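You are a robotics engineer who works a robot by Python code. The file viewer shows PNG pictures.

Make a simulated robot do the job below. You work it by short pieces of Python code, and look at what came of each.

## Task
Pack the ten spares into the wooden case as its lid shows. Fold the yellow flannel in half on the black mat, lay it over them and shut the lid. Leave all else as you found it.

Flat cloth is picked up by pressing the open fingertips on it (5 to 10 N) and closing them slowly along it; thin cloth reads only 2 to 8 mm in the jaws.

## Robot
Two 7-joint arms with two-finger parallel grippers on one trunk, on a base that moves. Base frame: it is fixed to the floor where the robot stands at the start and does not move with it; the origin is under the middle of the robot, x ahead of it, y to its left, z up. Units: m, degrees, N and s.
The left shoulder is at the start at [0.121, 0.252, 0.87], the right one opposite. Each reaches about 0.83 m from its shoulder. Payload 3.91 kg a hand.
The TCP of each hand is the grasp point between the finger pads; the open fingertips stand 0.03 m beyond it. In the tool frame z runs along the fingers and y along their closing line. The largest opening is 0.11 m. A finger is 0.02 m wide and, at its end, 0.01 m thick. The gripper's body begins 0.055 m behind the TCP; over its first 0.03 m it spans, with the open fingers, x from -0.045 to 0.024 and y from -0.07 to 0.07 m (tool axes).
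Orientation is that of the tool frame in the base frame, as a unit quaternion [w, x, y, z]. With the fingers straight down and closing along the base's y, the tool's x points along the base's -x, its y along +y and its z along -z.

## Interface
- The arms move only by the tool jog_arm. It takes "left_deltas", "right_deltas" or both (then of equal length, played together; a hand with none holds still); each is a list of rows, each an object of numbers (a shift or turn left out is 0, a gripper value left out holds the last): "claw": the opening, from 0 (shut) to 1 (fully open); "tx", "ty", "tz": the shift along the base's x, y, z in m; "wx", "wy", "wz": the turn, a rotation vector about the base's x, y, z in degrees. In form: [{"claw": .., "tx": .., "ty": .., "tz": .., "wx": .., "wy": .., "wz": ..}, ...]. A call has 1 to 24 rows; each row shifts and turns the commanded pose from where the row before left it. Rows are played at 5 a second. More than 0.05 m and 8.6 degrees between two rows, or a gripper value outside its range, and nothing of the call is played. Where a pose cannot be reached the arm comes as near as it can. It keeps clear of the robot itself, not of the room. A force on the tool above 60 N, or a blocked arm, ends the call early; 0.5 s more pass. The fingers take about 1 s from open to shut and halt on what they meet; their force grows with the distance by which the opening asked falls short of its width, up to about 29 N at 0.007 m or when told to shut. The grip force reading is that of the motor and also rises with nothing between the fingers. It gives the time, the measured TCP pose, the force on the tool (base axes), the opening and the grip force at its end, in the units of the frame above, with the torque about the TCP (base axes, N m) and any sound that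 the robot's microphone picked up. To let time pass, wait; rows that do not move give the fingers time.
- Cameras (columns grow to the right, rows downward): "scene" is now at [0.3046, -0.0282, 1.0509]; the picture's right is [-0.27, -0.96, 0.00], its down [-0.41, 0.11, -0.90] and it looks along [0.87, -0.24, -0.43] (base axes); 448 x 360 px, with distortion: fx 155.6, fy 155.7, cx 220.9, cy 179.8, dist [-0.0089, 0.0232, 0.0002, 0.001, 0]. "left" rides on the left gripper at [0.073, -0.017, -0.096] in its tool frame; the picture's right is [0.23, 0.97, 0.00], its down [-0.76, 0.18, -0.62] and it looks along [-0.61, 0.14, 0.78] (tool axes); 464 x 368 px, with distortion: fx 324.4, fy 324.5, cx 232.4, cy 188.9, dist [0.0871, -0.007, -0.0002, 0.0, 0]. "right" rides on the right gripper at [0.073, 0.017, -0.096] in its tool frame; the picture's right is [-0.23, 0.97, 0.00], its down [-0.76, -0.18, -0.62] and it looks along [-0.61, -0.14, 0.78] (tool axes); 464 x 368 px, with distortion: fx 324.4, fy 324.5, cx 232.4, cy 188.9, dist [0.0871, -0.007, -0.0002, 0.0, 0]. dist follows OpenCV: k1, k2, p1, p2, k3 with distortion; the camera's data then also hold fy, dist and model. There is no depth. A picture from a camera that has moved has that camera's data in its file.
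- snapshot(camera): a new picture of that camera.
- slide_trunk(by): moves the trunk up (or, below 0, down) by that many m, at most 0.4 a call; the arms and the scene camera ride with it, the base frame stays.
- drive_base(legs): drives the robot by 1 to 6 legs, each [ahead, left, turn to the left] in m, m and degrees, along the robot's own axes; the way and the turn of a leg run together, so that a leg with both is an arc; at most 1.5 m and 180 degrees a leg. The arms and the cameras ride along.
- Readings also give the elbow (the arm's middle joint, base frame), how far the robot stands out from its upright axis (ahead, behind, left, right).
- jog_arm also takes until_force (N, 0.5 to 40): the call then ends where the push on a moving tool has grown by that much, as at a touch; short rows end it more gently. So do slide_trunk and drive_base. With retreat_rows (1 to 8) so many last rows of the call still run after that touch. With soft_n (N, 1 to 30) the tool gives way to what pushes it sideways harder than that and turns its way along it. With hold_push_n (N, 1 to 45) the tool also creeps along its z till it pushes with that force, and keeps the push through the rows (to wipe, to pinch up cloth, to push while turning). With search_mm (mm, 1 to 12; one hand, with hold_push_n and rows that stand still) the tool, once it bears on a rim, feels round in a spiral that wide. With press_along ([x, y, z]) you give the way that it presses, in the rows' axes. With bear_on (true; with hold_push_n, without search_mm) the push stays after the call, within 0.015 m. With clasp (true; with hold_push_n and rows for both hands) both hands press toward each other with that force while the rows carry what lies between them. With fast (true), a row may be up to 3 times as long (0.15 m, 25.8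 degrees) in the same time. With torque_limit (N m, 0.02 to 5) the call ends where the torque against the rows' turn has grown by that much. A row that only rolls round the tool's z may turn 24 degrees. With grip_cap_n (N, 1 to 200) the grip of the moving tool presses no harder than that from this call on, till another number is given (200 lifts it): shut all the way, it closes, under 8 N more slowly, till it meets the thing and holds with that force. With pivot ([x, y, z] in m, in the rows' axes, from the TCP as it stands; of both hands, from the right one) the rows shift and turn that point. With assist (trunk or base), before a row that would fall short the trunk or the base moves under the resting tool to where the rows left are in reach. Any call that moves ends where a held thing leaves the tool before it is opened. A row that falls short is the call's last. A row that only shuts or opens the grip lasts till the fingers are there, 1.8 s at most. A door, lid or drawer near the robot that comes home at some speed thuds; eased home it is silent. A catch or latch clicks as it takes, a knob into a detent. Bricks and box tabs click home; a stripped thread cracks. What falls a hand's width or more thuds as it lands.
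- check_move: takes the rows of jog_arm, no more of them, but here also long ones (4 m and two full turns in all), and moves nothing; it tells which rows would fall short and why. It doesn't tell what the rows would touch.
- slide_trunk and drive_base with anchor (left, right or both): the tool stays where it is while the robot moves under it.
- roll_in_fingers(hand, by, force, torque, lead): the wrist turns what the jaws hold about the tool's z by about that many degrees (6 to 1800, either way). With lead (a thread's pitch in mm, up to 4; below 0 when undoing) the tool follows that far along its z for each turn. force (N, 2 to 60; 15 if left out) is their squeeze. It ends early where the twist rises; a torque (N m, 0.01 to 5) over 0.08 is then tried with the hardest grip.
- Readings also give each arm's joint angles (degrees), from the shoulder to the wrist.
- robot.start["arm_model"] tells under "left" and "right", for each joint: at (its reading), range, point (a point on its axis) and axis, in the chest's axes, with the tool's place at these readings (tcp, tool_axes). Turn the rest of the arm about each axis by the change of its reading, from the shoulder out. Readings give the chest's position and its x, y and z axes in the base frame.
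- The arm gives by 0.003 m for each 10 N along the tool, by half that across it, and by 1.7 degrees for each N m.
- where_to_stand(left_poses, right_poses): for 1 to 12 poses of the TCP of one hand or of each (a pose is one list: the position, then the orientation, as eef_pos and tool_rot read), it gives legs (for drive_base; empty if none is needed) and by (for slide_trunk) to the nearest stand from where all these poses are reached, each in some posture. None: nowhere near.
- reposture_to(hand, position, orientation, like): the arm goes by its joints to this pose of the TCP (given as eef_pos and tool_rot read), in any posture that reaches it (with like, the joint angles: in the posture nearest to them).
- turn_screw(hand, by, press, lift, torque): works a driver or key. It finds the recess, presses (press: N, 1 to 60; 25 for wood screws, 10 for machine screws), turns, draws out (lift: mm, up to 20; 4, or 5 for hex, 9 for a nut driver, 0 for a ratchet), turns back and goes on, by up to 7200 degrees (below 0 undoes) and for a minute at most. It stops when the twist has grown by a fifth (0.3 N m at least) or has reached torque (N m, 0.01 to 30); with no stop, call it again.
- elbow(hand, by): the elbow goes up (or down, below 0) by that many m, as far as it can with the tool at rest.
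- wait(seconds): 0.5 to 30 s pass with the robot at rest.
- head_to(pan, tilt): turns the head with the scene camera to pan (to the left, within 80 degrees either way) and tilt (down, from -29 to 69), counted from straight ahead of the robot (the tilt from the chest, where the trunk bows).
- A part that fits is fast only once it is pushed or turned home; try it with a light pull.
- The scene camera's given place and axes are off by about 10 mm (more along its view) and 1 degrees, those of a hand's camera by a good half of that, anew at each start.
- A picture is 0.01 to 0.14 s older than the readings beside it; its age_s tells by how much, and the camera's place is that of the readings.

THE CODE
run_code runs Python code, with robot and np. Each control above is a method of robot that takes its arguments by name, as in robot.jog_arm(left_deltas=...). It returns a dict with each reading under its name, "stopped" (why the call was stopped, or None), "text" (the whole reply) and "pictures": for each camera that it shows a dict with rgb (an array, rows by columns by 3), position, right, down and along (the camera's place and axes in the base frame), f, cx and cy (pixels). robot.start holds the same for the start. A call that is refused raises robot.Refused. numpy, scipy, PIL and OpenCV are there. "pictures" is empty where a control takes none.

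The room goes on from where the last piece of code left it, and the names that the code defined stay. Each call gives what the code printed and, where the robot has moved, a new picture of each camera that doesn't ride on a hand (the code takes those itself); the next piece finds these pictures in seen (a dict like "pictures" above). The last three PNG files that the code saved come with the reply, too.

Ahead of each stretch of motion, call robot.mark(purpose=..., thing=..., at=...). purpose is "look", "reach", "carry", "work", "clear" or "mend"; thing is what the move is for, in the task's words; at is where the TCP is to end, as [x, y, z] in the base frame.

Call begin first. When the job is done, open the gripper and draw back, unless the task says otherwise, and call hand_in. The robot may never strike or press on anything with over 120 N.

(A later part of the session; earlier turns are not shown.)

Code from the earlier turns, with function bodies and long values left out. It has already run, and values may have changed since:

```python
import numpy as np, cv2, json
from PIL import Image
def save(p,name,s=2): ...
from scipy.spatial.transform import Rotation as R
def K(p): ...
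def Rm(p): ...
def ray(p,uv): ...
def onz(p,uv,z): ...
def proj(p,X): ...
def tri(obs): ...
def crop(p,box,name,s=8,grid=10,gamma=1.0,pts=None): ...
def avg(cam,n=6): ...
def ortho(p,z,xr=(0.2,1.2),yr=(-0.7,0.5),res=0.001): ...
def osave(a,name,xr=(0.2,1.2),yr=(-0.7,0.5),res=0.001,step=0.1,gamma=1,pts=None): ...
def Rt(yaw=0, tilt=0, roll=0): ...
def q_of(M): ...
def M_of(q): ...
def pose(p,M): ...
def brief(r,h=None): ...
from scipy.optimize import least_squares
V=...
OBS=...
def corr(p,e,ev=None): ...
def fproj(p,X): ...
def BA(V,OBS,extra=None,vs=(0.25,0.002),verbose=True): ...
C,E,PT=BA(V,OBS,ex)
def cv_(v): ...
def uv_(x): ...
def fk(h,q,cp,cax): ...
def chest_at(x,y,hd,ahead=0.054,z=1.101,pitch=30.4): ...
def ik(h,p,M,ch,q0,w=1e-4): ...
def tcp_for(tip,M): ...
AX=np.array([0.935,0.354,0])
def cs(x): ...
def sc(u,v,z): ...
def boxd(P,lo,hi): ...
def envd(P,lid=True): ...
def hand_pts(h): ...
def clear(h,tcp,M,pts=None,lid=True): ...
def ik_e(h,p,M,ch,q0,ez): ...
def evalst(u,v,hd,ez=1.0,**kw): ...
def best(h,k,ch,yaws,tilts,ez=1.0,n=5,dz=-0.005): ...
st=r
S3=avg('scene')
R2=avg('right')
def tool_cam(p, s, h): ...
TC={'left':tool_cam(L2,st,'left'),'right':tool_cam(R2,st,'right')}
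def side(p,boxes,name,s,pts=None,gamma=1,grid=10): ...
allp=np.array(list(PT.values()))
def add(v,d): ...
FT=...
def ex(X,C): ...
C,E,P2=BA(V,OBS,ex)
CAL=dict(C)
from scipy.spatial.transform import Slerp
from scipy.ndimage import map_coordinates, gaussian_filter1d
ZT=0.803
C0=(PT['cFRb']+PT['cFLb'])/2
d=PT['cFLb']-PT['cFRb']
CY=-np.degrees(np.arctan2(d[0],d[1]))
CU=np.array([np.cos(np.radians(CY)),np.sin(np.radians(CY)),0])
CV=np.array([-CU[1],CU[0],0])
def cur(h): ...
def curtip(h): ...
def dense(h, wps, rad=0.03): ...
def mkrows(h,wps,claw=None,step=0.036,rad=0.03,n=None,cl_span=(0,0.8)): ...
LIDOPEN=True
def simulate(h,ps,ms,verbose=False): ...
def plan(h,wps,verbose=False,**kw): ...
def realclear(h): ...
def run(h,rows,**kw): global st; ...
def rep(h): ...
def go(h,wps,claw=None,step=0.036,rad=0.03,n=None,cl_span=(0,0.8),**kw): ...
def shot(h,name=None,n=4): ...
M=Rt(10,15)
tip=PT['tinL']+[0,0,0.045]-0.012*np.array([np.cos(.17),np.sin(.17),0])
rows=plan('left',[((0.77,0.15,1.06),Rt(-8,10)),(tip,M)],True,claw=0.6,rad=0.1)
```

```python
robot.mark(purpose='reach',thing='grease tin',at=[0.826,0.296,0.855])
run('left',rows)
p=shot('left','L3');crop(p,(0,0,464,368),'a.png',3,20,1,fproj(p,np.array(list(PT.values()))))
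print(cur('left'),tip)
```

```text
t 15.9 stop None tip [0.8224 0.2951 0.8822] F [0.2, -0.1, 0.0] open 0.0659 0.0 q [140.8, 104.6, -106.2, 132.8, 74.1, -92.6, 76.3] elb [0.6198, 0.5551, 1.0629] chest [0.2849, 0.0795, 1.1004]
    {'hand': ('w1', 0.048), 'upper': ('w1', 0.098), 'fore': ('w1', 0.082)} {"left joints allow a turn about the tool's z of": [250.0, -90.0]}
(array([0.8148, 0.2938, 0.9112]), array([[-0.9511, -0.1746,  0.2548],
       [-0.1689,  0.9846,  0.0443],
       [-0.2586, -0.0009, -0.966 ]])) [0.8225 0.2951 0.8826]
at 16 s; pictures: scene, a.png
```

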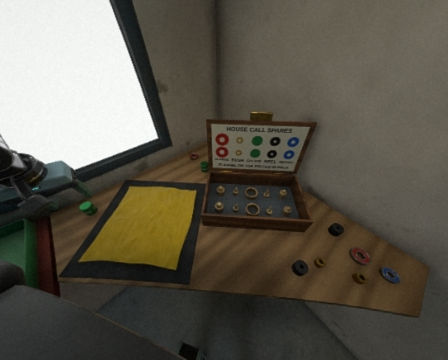

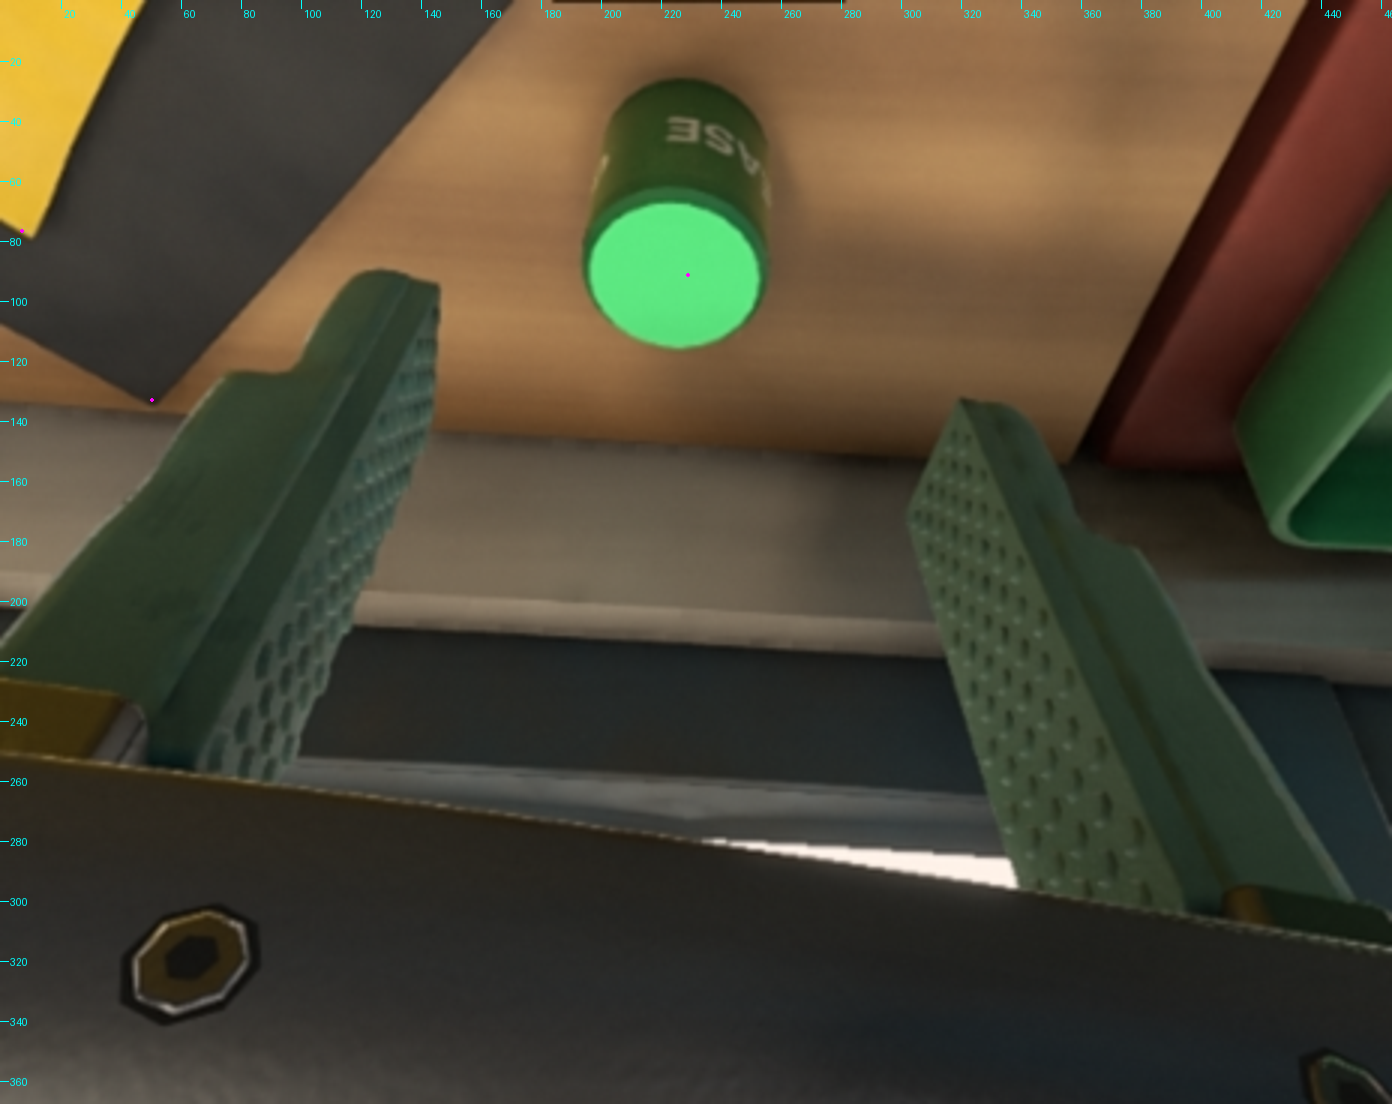

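```python
from scipy.ndimage import gaussian_filter
def circ(c,r,a,n=(0,0,1)):
    n=np.array(n,float);n/=np.linalg.norm(n);e1=np.cross([0,1,0],n);e1/=np.linalg.norm(e1);e2=np.cross(n,e1)
    return np.array(c)+r*(np.cos(a)[:,None]*e1+np.sin(a)[:,None]*e2)
def edges(p,P,P2,w,sign=0,chan=None):
    # P: 3D pts on the edge, P2: pts a little outside. returns subpixel edge pts + strength
    uv=fproj(p,P);n=fproj(p,P2)-uv
    t=np.gradient(uv,axis=0);t/=np.linalg.norm(t,axis=1,keepdims=True);nn=np.c_[t[:,1],-t[:,0]];nn*=np.sign((nn*n).sum(1))[:,None]
    s=np.arange(-w,w+.01,.2);Q=uv[:,None]+nn[:,None]*s[None,:,None]
    img=p['rgb'].astype(float)
    if chan is not None: img=(img@np.array(chan,float))[...,None]
    I=np.stack([map_coordinates(gaussian_filter(img[...,k],.5),[Q[...,1],Q[...,0]],order=3,mode='nearest') for k in range(img.shape[2])],-1)
    G=np.gradient(I,axis=1)/.2
    g=np.linalg.norm(G,axis=2) if sign==0 else sign*G.mean(2)
    j=g.argmax(1);ok=(j>0)&(j<len(s)-1)&(uv[:,0]>2)&(uv[:,0]<p['rgb'].shape[1]-3)&(uv[:,1]>3)&(uv[:,1]<p['rgb'].shape[0]-3)
    return Q[np.arange(len(P)),j],g.max(1)*ok,nn
def fitc(p,c,r,fix='z',w=(5,2.5,1.5),sign=0,chan=None,arc=(0,360),n=(0,0,1),gmin=2.0,keep=None):
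    c=np.array(c,float);a=np.radians(np.linspace(arc[0],arc[1],72,endpoint=False))
    for ww in w:
        e,g,nn=edges(p,circ(c,r,a,n),circ(c,r*1.05,a,n),ww,sign,chan);m=g>max(gmin,0.25*np.median(g))
        if keep is not None: m&=keep(circ(c,r,a,n))
        def un(x):
            if fix=='z': return np.array([x[0],x[1],c[2]]),x[2]
            if fix=='r': return x,r
            return np.array([x[0],x[1],c[2]]),r
        def f(x):
            cc,rr=un(x);return ((fproj(p,circ(cc,rr,a,n))-e)*nn).sum(1)[m]
        x0={'z':[c[0],c[1],r],'r':c,'zr':c[:2]}[fix]
        s=least_squares(f,x0,x_scale=.001,loss='cauchy',f_scale=.4);c,r=un(s.x)
    return dict(c=c,r=r,n=int((abs(s.fun)<.6).sum()),rms=float(np.median(abs(s.fun))),pts=fproj(p,circ(c,r,np.linspace(0,6.283,40),n)),uv=fproj(p,c)[0])
def pf(k,f): print(k,f['c'],'d=%.4f'%(2*f['r']),'n',f['n'],'res %.2f'%f['rms'],f['uv'].round(1))
f=fitc(p,onz(p,(224.5,91),.8376),.014);pf('tin top',f)
f2=fitc(p,[f['c'][0],f['c'][1],ZT],.0155,arc=(120,260));pf('tin bottom',f2)
add('L3',{'tinL':tuple(f['uv']),'matFL':(50.3,134.5),'flFL':(10.3,78.7)})
crop(p,(170,10,280,130),'a.png',7,10,1,np.r_[f['pts'],f2['pts']])
print(onz(p,[(150,143.5),(280,150),(356,153.5)],ZT)@AX)
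```

```text
tin top [0.8364 0.2956 0.8376] d=0.0286 n 72 res 0.10 [224.3  93. ]
tin bottom [0.8364 0.2955 0.803 ] d=0.0316 n 71 res 0.10 [228.   54.3]
[0.9633 0.9603 0.9589]
at 16 s; pictures: a.png
```

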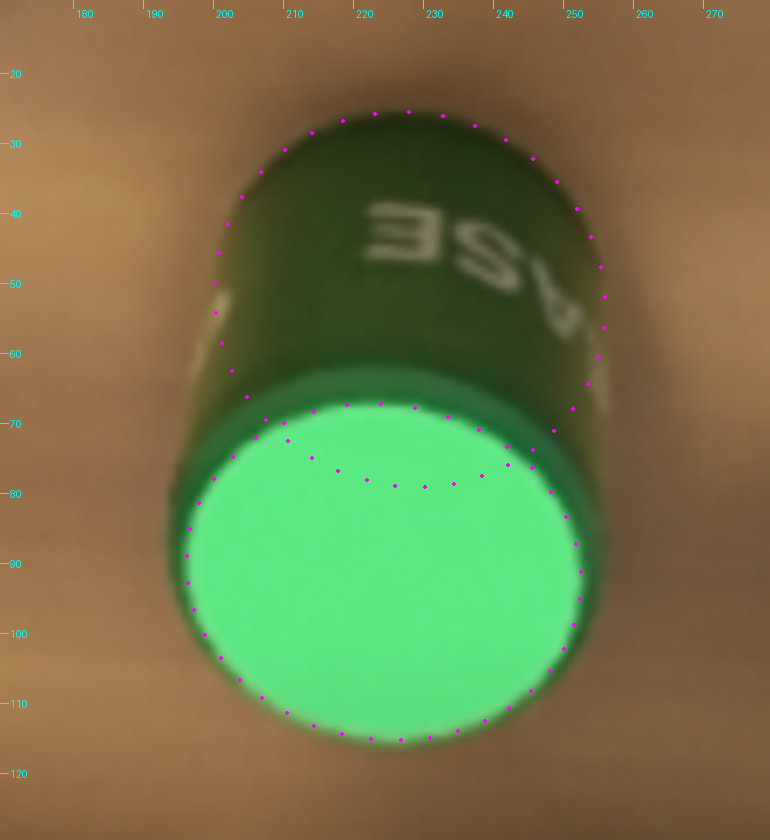

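```python
M=Rt(10,15);top=f['c'];tip=top+[0,0,-0.006]+0.007*M[:,2]
rows,ps,ms=mkrows('left',[(tip,M)],claw=0.48,n=4)
robot.mark(purpose='reach',thing='grease tin',at=list(ps[-1]))
run('left',rows+[{'claw':0.0}])
p=shot('left');f=fitc(p,top,.0143,fix='r');pf('held',f)
f=fitc(p,top,.0143,fix='z');pf('held',f)
crop(p,(100,0,380,260),'a.png',4,20,1,f['pts'])
```

```text
t 17.6 stop None tip [0.839  0.2959 0.8247] F [0.3, 0.3, 0.1] open 0.0306 28.9 q [134.4, 102.5, -112.5, 128.6, 67.4, -81.4, 76.8] elb [0.6281, 0.551, 1.0681] chest [0.2849, 0.0795, 1.1004]
    {'hand': ('w1', 0.032), 'upper': ('w1', 0.092), 'fore': ('w1', 0.067)} {"left joints allow a turn about the tool's z of": [250.0, -90.0]}
held [0.8369 0.2956 0.8375] d=0.0286 n 72 res 0.10 [229.8 157.7]
held [0.8368 0.2956 0.8376] d=0.0286 n 72 res 0.10 [229.8 157.7]
at 18 s; pictures: scene, a.png
```

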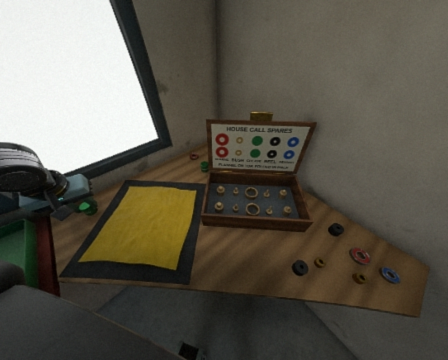

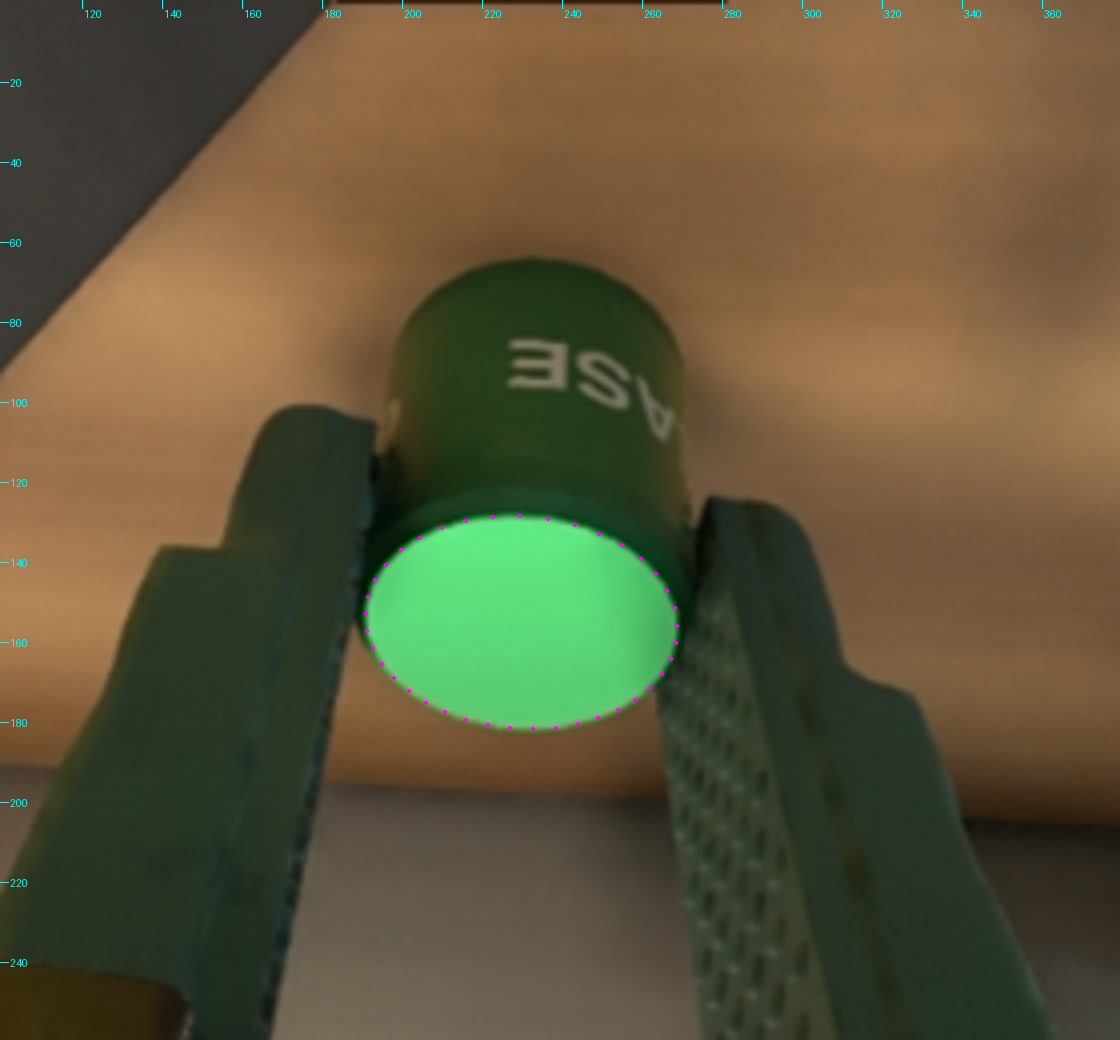

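```python
HELD={}
def hold(h,top):
    p,M=cur(h);HELD[h]=(M.T@(np.array(top)-p),M.T@np.array([0,0,1.]),M)
def held(h):
    p,M=cur(h);return p+M@HELD[h][0],M@HELD[h][1]
def Myaw(h,yaw):
    # orientation at grasp, turned about the vertical to this yaw
    M=HELD[h][2];y0=np.degrees(np.arctan2(-M[0,1],M[1,1]));return R.from_euler('z',yaw-y0,degrees=True).as_matrix()@M
def tip_for(h,top,M): return np.array(top)-M@HELD[h][0]+0.03*M[:,2]
hold('left',f['c']);print(HELD['left'][:2])
Mp=Myaw('left',CY);t0=curtip('left')
tgt=tip_for('left',np.r_[PT['cupB'][:2],0.868+0.0346],Mp)
wps=[(t0+[-0.025,-0.01,0.075],Myaw('left',8)),(np.r_[sc(0.08,0.16,0)[:2],0.925],Myaw('left',-15)),(tgt+[-0.005,0.01,0.025],Mp),(tgt,Mp)]
rows=plan('left',wps,rad=0.04)
robot.mark(purpose='carry',thing='grease tin',at=list(tgt-0.03*Mp[:,2]))
run('left',rows)
p=shot('left','L4');crop(p,(0,0,464,368),'a.png',3,20,1,fproj(p,np.array(list(PT.values()))))
```

```text
(array([-0.0012,  0.0001,  0.017 ]), array([-0.2607,  0.0017, -0.9654]))
rows 19 {'hand': ('w1', 0.032, 0), 'upper': ('w1', 0.025, 9), 'fore': ('w1', 0.025, 9), 'fing': ('lid', 0.045, 19)} [ 129.   15. -100.   89.   84.  -82.   89.] [0.745 0.106 1.136]
every row is in reach
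t 21.8 stop None tip [ 0.7106 -0.2118  0.89  ] F [-0.1, 0.2, -0.2] open 0.0306 28.4 q [130.8, 14.0, -101.7, 88.9, 85.3, -80.9, 89.5] elb [0.742, 0.105, 1.144] chest [0.2847, 0.0796, 1.101]
    {'hand': ('lid', 0.047), 'upper': ('w1', 0.144), 'fore': ('ltab', 0.089)} {"left joints allow a turn about the tool's z of": [260.0, -80.0]}
at 22 s; pictures: scene, a.png
```

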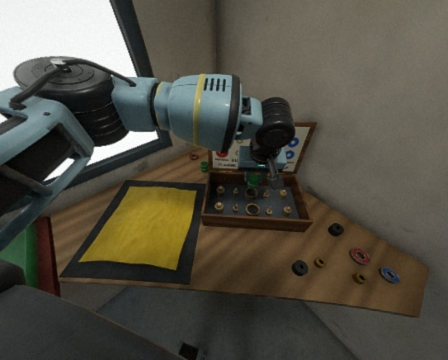

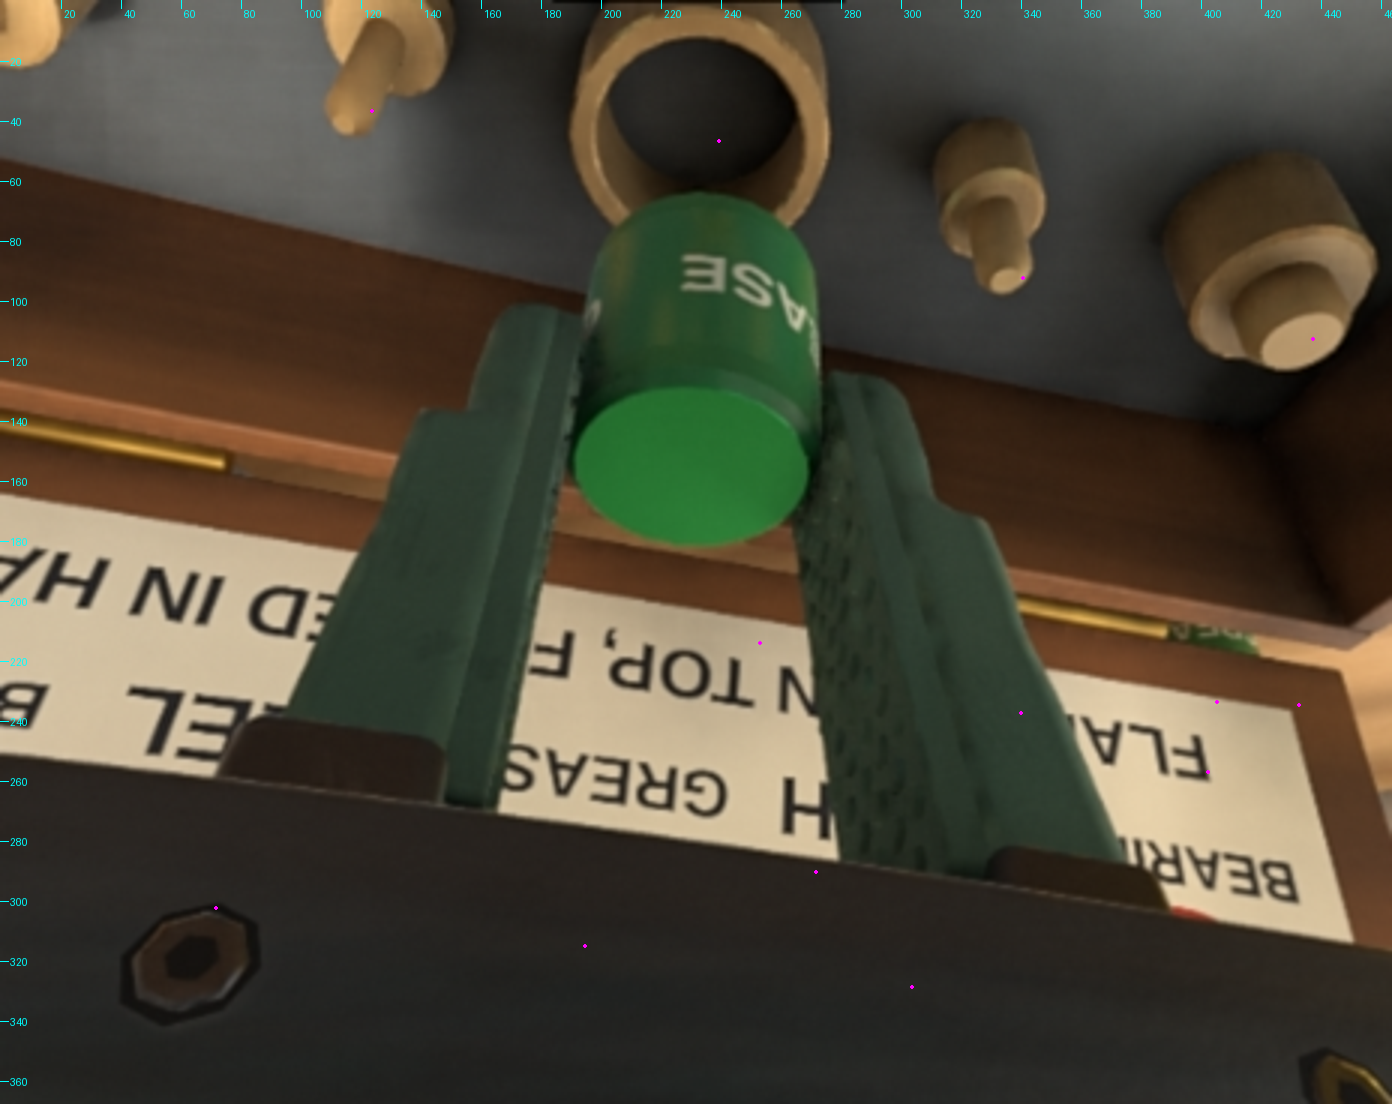

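```python
print(p['position'])
zc=0.8285
fi=fitc(p,onz(p,(233,47),zc),.017,arc=(40,320),w=(3,2,1.5));pf('cup in',fi)
fo=fitc(p,fi['c'],.0212,arc=(40,320),w=(3,2,1.5));pf('cup out',fo)
fr=fitc(p,onz(p,(433.5,113.5),.8458),.006,w=(3,2,1.5));pf('red tip',fr)
fb=fitc(p,onz(p,(334.5,93),.8458),.0026,w=(2,1.5));pf('bush tip',fb)
fk_=fitc(p,onz(p,(114.7,41.5),.8458),.0017,w=(2,1.5));pf('reel tip',fk_)
frp=fitc(p,onz(p,(427,98),.836),.0135,w=(3,2,1.5));pf('red ped',frp)
fbp=fitc(p,onz(p,(330.5,71),.829),.0085,w=(3,2,1.5));pf('bush ped',fbp)
fh=fitc(p,held('left')[0],.0143,fix='r');pf('held',fh);print(held('left'))
crop(p,(90,0,464,190),'a.png',4,20,1,np.concatenate([a['pts'] for a in(fi,fo,fr,fb,fk_,frp,fbp,fh)]))
print(cs([a['c'] for a in(fi,fo,fr,fb,fk_,frp,fbp)]))
```

```text
[ 0.6227 -0.1903  0.9837]
cup in [ 0.7096 -0.2137  0.8285] d=0.0347 n 63 res 0.11 [232.9  49. ]
cup out [ 0.7095 -0.2137  0.8285] d=0.0428 n 49 res 0.15 [232.8  48.7]
red tip [ 0.7523 -0.117   0.8458] d=0.0119 n 70 res 0.11 [433.4 113.7]
bush tip [ 0.731  -0.1657  0.8458] d=0.0048 n 59 res 0.09 [334.8  93.3]
reel tip [ 0.6885 -0.2623  0.8458] d=0.0029 n 62 res 0.05 [114.  41.]
red ped [ 0.7501 -0.1183  0.836 ] d=0.0274 n 53 res 0.11 [426.   98.3]
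bush ped [ 0.73   -0.1658  0.829 ] d=0.0172 n 58 res 0.11 [330.3  71.4]
held [ 0.7092 -0.2115  0.9023] d=0.0286 n 65 res 0.21 [230.  157.5]
(array([ 0.7086, -0.2108,  0.9029]), array([ 0.003 , -0.0022,  1.    ]))
[[ 0.1203 -0.0021  0.0255]
 [ 0.1202 -0.0022  0.0255]
 [ 0.1193  0.1036  0.0428]
 [ 0.1199  0.0505  0.0428]
 [ 0.1212 -0.0551  0.0428]
 [ 0.1178  0.1015  0.033 ]
 [ 0.1191  0.0499  0.026 ]]
at 22 s; pictures: a.png
```

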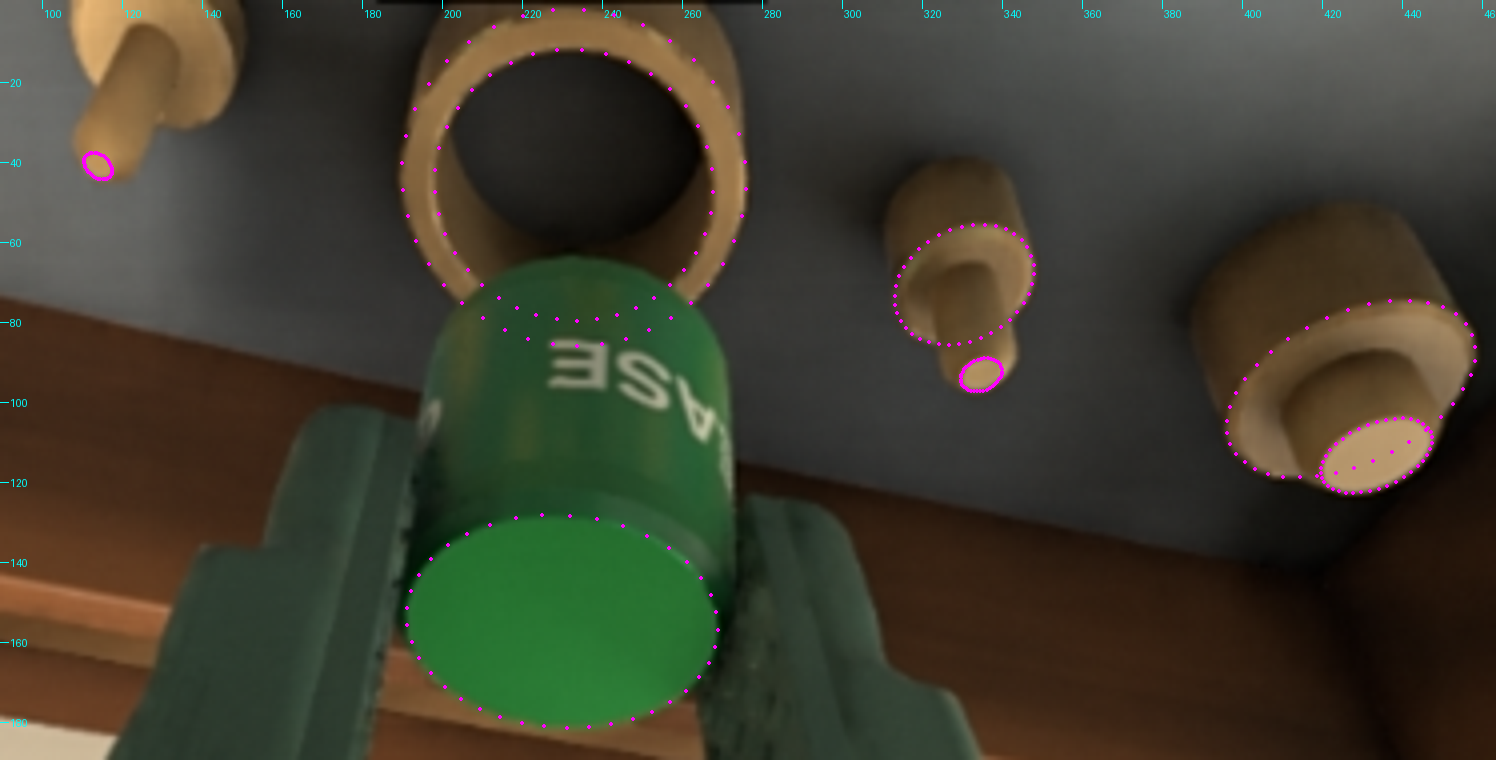

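```python
hold('left',fh['c']);HELD['left']=(HELD['left'][0],HELD['left'][1],Mp)
cup=sc(0.119,-0.0025,0)
tgt=tip_for('left',np.r_[cup[:2],0.835+0.0346],Mp)
robot.mark(purpose='carry',thing='grease tin',at=list(tgt-0.03*Mp[:,2]-[0,0,.023]))
go('left',[(tgt,Mp)],n=3)
p=shot('left','L5')
fo=fitc(p,np.r_[cup[:2],.8305],.0211,arc=(90,270),w=(3,2,1.5));pf('cup out',fo)
fr=fitc(p,np.r_[sc(.1178,.1015,0)[:2],.848],.006,w=(3,2,1.5));pf('red tip',fr)
fb=fitc(p,np.r_[sc(.1184,.0494,0)[:2],.848],.0024,w=(2,1.5));pf('bush tip',fb)
fk_=fitc(p,np.r_[sc(.1197,-.0545,0)[:2],.848],.0015,w=(2,1.5));pf('reel tip',fk_)
fh=fitc(p,held('left')[0],.0143,fix='r');pf('held',fh)
print(cs([a['c'] for a in(fo,fr,fb,fk_,fh)]))
crop(p,(40,0,464,200),'a.png',3,20,1,np.concatenate([a['pts'] for a in(fo,fr,fb,fk_,fh)]))
```

```text
t 22.8 stop None tip [ 0.7101 -0.2135  0.8571] F [0.4, 0.2, -0.5] open 0.0306 29.1 q [127.7, 13.5, -103.3, 88.7, 81.8, -78.7, 91.0] elb [0.743, 0.101, 1.126] chest [0.2848, 0.0796, 1.101]
    {'hand': ('lid', 0.042), 'upper': ('w1', 0.145), 'fore': ('ltab', 0.083)} {"left joints allow a turn about the tool's z of": [260.0, -80.0]}
cup out [ 0.7091 -0.2137  0.8305] d=0.0425 n 66 res 0.12 [233.1  91.4]
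red tip [ 0.7509 -0.1183  0.848 ] d=0.0119 n 36 res 0.06 [460.7 163.5]
bush tip [ 0.7299 -0.166   0.848 ] d=0.0048 n 61 res 0.06 [349.1 142.1]
reel tip [ 0.6881 -0.2611  0.848 ] d=0.0029 n 72 res 0.14 [97.5 89.1]
held [ 0.7083 -0.2129  0.8704] d=0.0286 n 61 res 0.14 [229.8 157.8]
[[ 0.1199 -0.0023  0.0275]
 [ 0.1184  0.1018  0.045 ]
 [ 0.1191  0.0497  0.045 ]
 [ 0.1204 -0.0541  0.045 ]
 [ 0.1188 -0.0019  0.0674]]
at 23 s; pictures: scene, a.png
```

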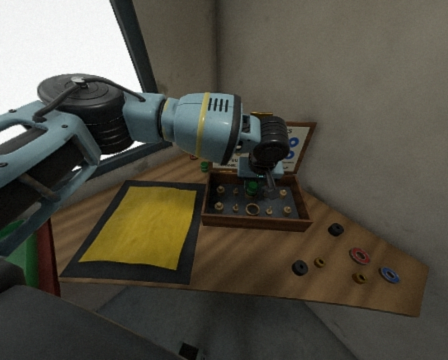

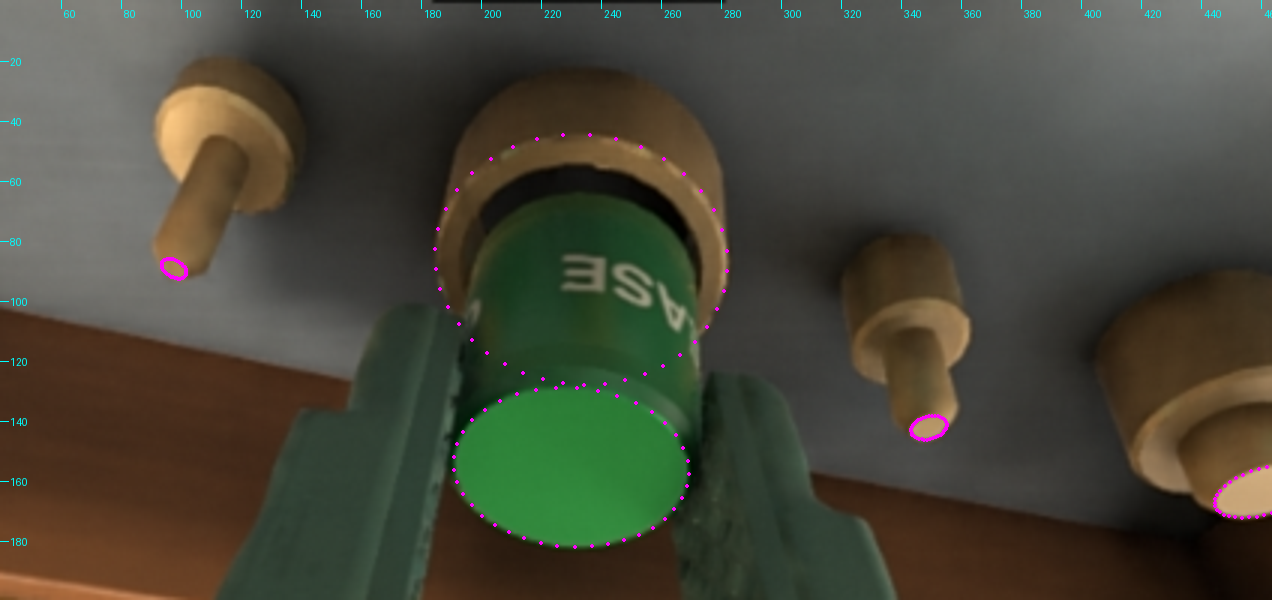

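```python
def rowv(d,**k): return dict(tx=float(d[0]),ty=float(d[1]),tz=float(d[2]),**k)
def down(h,lat,dz,F=4,stp=0.004):
    n=int(np.ceil(dz/stp));rows=[rowv([0,0,-dz/n]) for i in range(n)]
    rows[0]['tx']=float(lat[0]);rows[0]['ty']=float(lat[1]);rows[0]['tz']=-dz/n/2
    rows[-1]['tz']-=dz/n/2
    return run(h,rows,until_force=F)
down('left',0.0008*CU-0.0003*CV,0.026,4)
p=shot('left');fh=fitc(p,held('left')[0],.0143,fix='r');pf('held',fh)
crop(p,(40,0,464,220),'a.png',3,20,1,fh['pts'])
```

```text
t 23.9 stop stopped in row 3 (left hand): the force on the tool changed by as much as was asked; the commanded pose now lies on the row's line, as far along as the tool got tip [ 0.7112 -0.2139  0.8549] F [-0.1, 0.5, -0.4] open 0.0306 28.7 q [127.2, 13.4, -103.2, 88.4, 81.5, -78.6, 90.8] elb [0.743, 0.1, 1.124] chest [0.2846, 0.0797, 1.101]
    {'hand': ('lid', 0.041), 'upper': ('w1', 0.145), 'fore': ('ltab', 0.082)} {"left joints allow a turn about the tool's z of": [260.0, -80.0], 'stopped in row 3 (left hand)': "the force on the tool changed by as much as was asked; the commanded pose now lies on the row's line, as far along as the tool got"}
held [ 0.7089 -0.2135  0.8681] d=0.0286 n 62 res 0.13 [229.8 157.8]
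at 24 s; pictures: scene, a.png
```

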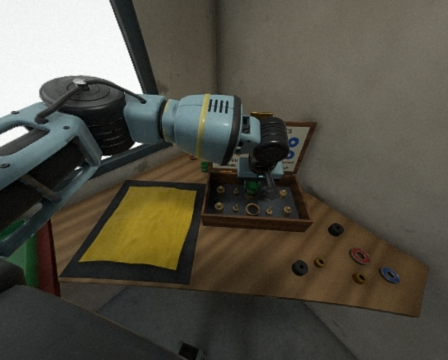

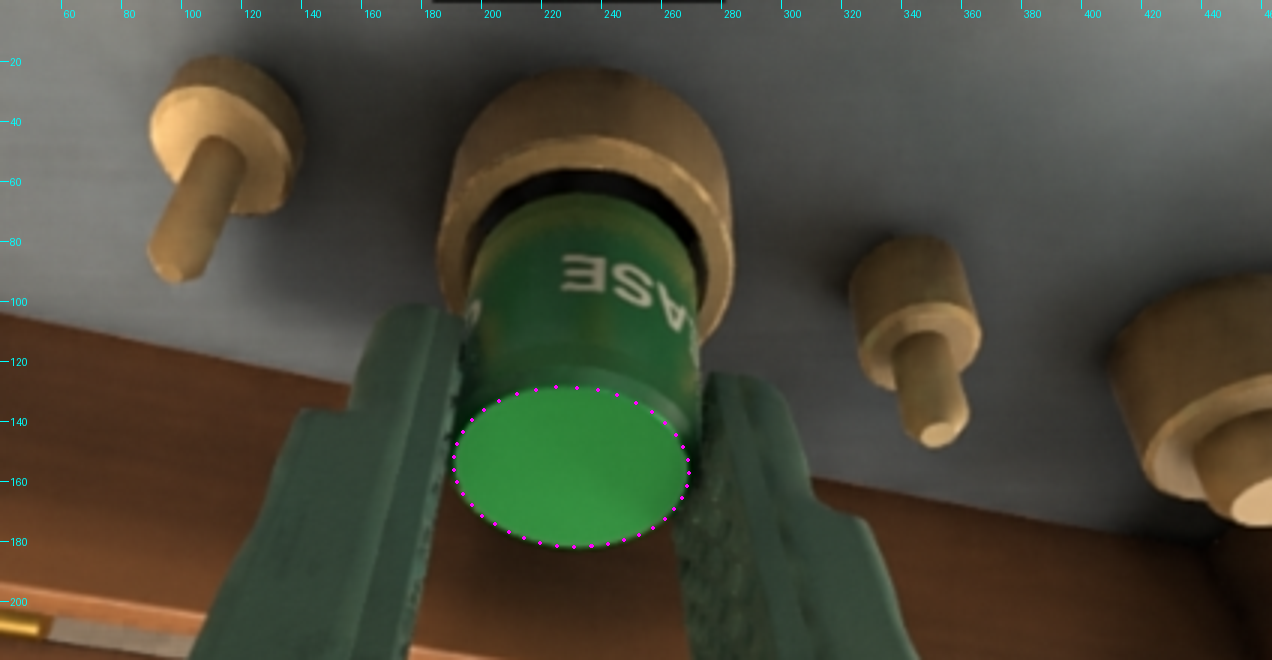

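```python
for z in(0.8305,0.832,0.8335):
    fo=fitc(p,onz(p,(234,92),z),.021,arc=(90,250),w=(3,2,1.5));fi=fitc(p,fo['c'],.017,arc=(100,240),w=(2,1.5))
    pf('out',fo);pf('in',fi);print(cs([fo['c'],fi['c']]))
fb=fitc(p,fh['c']-[0,0,.0346],.0158,arc=(100,240),w=(3,2,1.5),fix='zr');pf('tin bottom',fb);print(cs([fb['c'],fh['c']]))
fc=fitc(p,np.r_[fo['c'][:2],.811],.021,arc=(110,230),w=(6,3,1.5),fix='r');pf('cup base',fc);print(cs(fc['c']))
crop(p,(170,10,300,140),'a.png',8,10,.7,np.concatenate([a['pts'] for a in(fo,fi,fb,fc)]))
```

```text
out [ 0.7088 -0.2135  0.8305] d=0.0426 n 56 res 0.10 [234.3  92.6]
in [ 0.7095 -0.2137  0.8305] d=0.0356 n 71 res 0.21 [234.1  94. ]
[[ 0.1195 -0.0022  0.0275]
 [ 0.1203 -0.0021  0.0275]]
out [ 0.7077 -0.2132  0.832 ] d=0.0420 n 56 res 0.11 [234.3  92.6]
in [ 0.7084 -0.2134  0.832 ] d=0.0351 n 72 res 0.22 [234.1  93.9]
[[ 0.1184 -0.0024  0.029 ]
 [ 0.1191 -0.0023  0.029 ]]
out [ 0.7066 -0.2129  0.8335] d=0.0415 n 56 res 0.11 [234.3  92.5]
in [ 0.7073 -0.2131  0.8335] d=0.0346 n 72 res 0.22 [234.1  93.9]
[[ 0.1173 -0.0026  0.0305]
 [ 0.118  -0.0025  0.0305]]
tin bottom [ 0.7092 -0.2135  0.8335] d=0.0316 n 72 res 0.12 [234.1  97.8]
[[ 0.1199 -0.0021  0.0305]
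 [ 0.1196 -0.0022  0.0651]]
cup base [ 0.7185 -0.2163  0.7898] d=0.0420 n 29 res 0.47 [235.7  59.3]
[[ 0.1295 -0.0008 -0.0132]]
at 24 s; pictures: a.png
```

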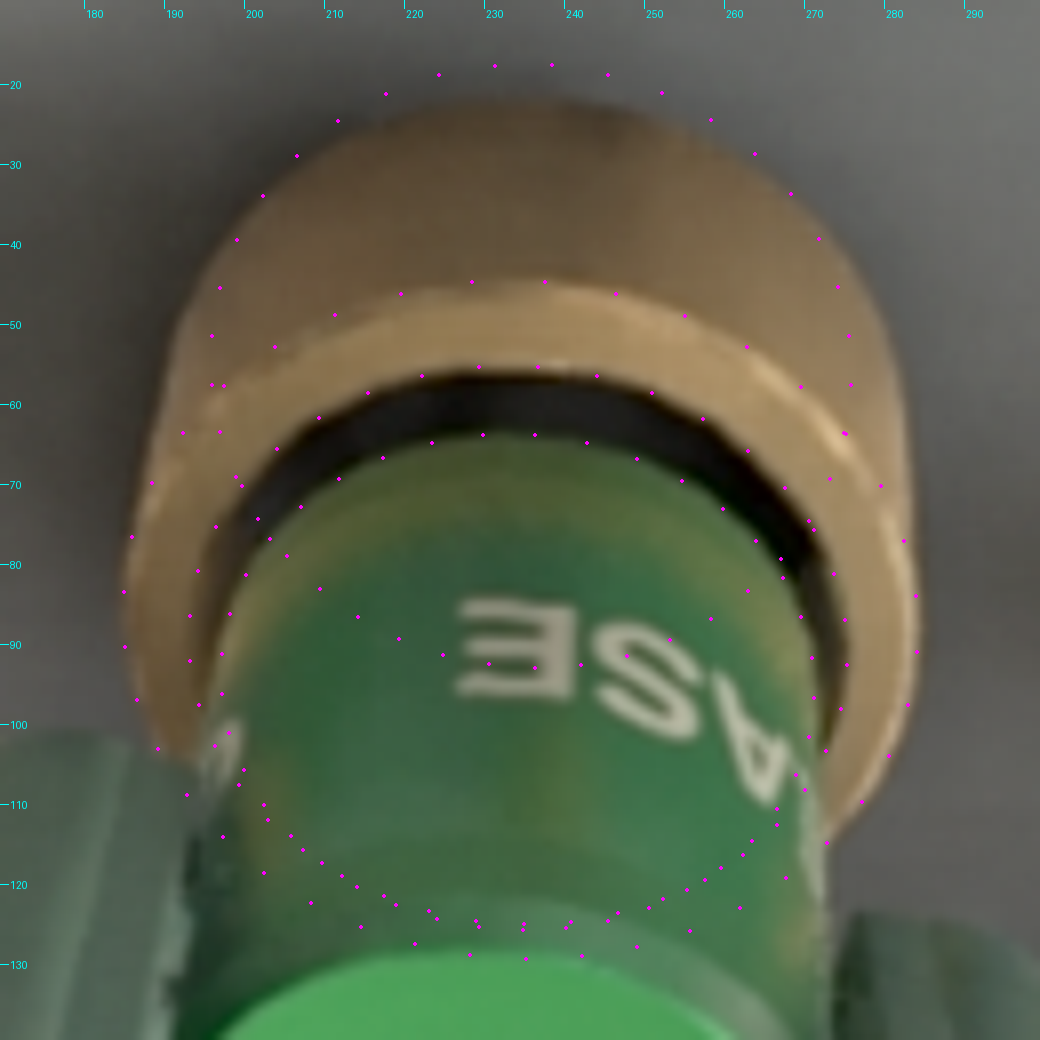

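```python
p4=corr(V['L4'][1],CAL['left']);p5=corr(V['L5'][1],CAL['left'])
for k,a,b in(('cup',(232.8,48.7),(233.1,91.4)),('red',(433.4,113.7),(460.7,163.5)),('bush',(334.8,93.3),(349.1,142.1)),('reel',(114,41),(97.5,89.1))):
    X,e=tri([(p4,a),(p5,b)]);print(k,cs(X),X,e)
print(p4['position'],p5['position'],p['position'])
```

```text
cup [[ 0.1163 -0.0029  0.0324]] [ 0.7056 -0.2127  0.8354] [array([-0.1, -0. ]), array([0.1, 0. ])]
red [[0.1172 0.1005 0.0463]] [ 0.7492 -0.119   0.8493] [array([-0.5,  0.2]), array([ 0.5, -0.2])]
bush [[0.1173 0.0483 0.0471]] [ 0.7276 -0.1665  0.8501] [array([-0.2,  0.1]), array([ 0.2, -0.1])]
reel [[ 0.1184 -0.0536  0.0471]] [ 0.6866 -0.2599  0.8501] [array([0.6, 0.3]), array([-0.8, -0.3])]
[ 0.6227 -0.1903  0.9837] [ 0.6218 -0.1916  0.9503] [ 0.6226 -0.1922  0.948 ]
at 24 s; pictures: none, as the robot has not moved
```

```python
robot.mark(purpose='carry',thing='grease tin',at=list(cur('left')[0]-[0,0,.02]))
lat=-0.0025*CU-0.0005*CV
rows=[rowv(lat+[0,0,0.0005]),rowv([0,0,-.001])]+[rowv([0,0,-.004])]*4+[rowv([0,0,-.003])]*2
run('left',rows,until_force=4)
p=shot('left');fh=fitc(p,held('left')[0],.0143,fix='r');pf('held',fh)
crop(p,(40,0,464,250),'a.png',3,20,1,fh['pts'])
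```

```text
t 25.2 stop stopped in row 4 (left hand): the force on the tool changed by as much as was asked; the commanded pose now lies on the row's line, as far along as the tool got tip [ 0.7075 -0.2127  0.8549] F [-0.1, 0.1, -0.3] open 0.0306 28.5 q [127.2, 13.5, -103.0, 89.2, 81.2, -79.0, 91.5] elb [0.7429, 0.1011, 1.1228] chest [0.2846, 0.0797, 1.101]
    {'hand': ('lid', 0.045), 'upper': ('w1', 0.145), 'fore': ('ltab', 0.086)} {"left joints allow a turn about the tool's z of": [260.0, -80.0], 'stopped in row 4 (left hand)': "the force on the tool changed by as much as was asked; the commanded pose now lies on the row's line, as far along as the tool got"}
held [ 0.7053 -0.2122  0.8683] d=0.0286 n 62 res 0.11 [229.7 157.8]
at 25 s; pictures: scene, a.png
```

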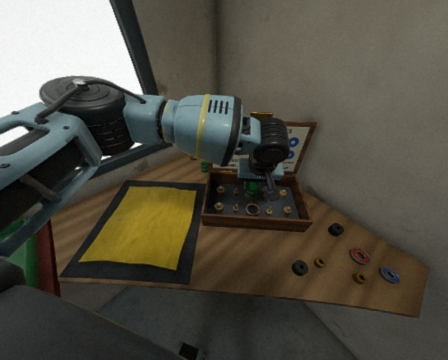

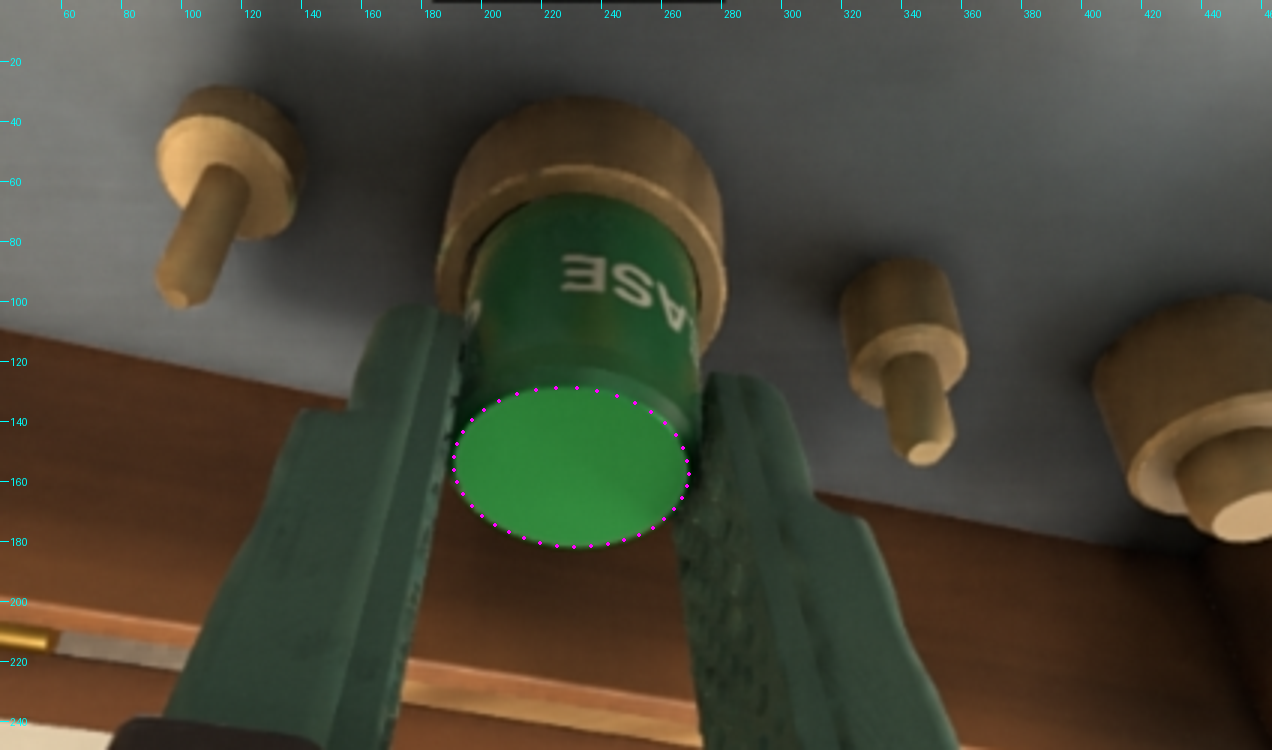

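```python
robot.mark(purpose='mend',thing='grease tin',at=list(cur('left')[0]+0.0015*CU))
run('left',[rowv(0.0014*CU-0.0002*CV+[0,0,0.0005])])
p=shot('left');fh=fitc(p,held('left')[0],.0143,fix='r')
fo=fitc(p,np.r_[sc(.1173,-.0026,0)[:2],.8335],.021,arc=(90,250),w=(3,2,1.5));fi=fitc(p,fo['c'],.017,arc=(100,240),w=(2,1.5))
fb=fitc(p,fh['c']-[0,0,.0346],.0158,arc=(100,240),w=(2,1.5),fix='zr')
print(cs([fo['c'],fi['c'],fh['c'],fb['c']]),fi['r']*2,fo['r']*2)
crop(p,(170,10,300,140),'a.png',6,10,.7,np.concatenate([a['pts'] for a in(fo,fi,fb)]))
```

```text
t 25.7 stop None tip [ 0.7093 -0.2144  0.8547] F [-0.3, 0.1, -0.4] open 0.0306 28.9 q [127.1, 13.3, -102.9, 88.6, 81.3, -78.9, 91.1] elb [0.7429, 0.0998, 1.1229] chest [0.2848, 0.0796, 1.101]
    {'hand': ('lid', 0.043), 'upper': ('w1', 0.145), 'fore': ('ltab', 0.084)} {"left joints allow a turn about the tool's z of": [260.0, -80.0]}
[[ 0.1176 -0.0027  0.0305]
 [ 0.118  -0.0027  0.0305]
 [ 0.1182 -0.0032  0.0651]
 [ 0.1184 -0.0031  0.0305]] 0.03440993550079583 0.041489962620232954
at 26 s; pictures: scene, a.png
```

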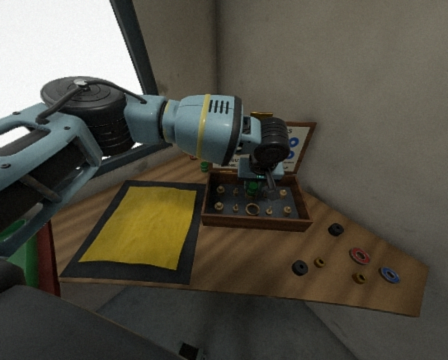

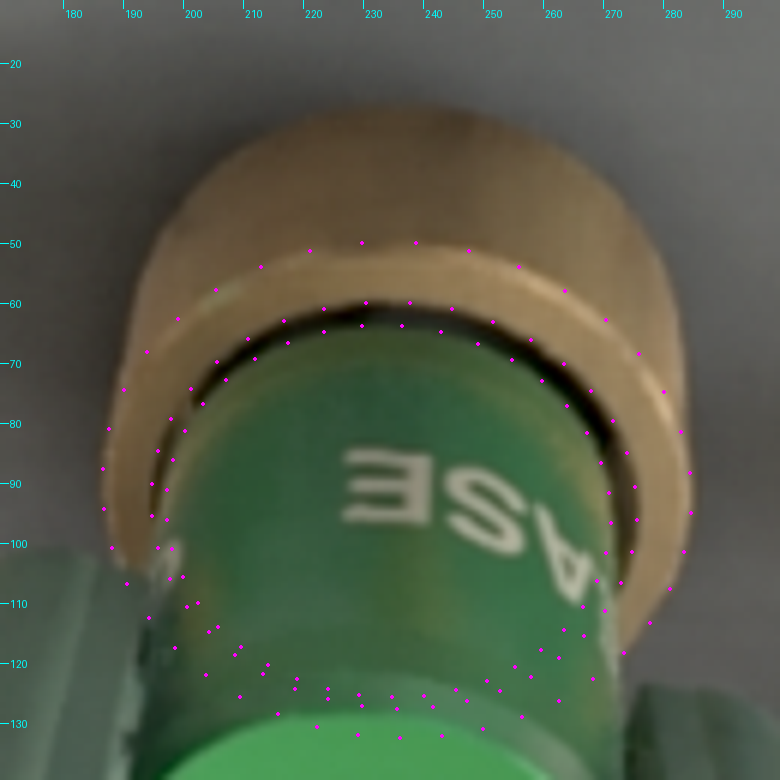

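```python
robot.mark(purpose='carry',thing='grease tin',at=list(cur('left')[0]-[0,0,.02]))
rows=[rowv([0,0,-.003])]*8
rows[0]=rowv(-0.0003*CU+0.0003*CV+[0,0,-.002])
run('left',rows,until_force=4)
p=shot('left');fh=fitc(p,held('left')[0],.0143,fix='r');pf('held',fh);print(cs(fh['c']))
crop(p,(40,0,464,250),'a.png',3,20,1,fh['pts'])
```

```text
t 28.0 stop stopped in row 8 (left hand): the force on the tool changed by as much as was asked; the commanded pose now lies on the row's line, as far along as the tool got tip [ 0.7091 -0.2134  0.837 ] F [0.1, -0.1, 0.2] open 0.0306 29.0 q [125.2, 13.3, -103.6, 88.5, 79.4, -77.9, 91.7] elb [0.743, 0.0992, 1.1119] chest [0.2847, 0.0797, 1.101]
    {'hand': ('lid', 0.04), 'upper': ('w1', 0.145), 'fore': ('lid', 0.081)} {"left joints allow a turn about the tool's z of": [260.0, -80.0], 'stopped in row 8 (left hand)': "the force on the tool changed by as much as was asked; the commanded pose now lies on the row's line, as far along as the tool got"}
held [ 0.7071 -0.2127  0.85  ] d=0.0286 n 65 res 0.11 [229.7 157.9]
[[ 0.1176 -0.0022  0.047 ]]
at 28 s; pictures: scene, a.png
```

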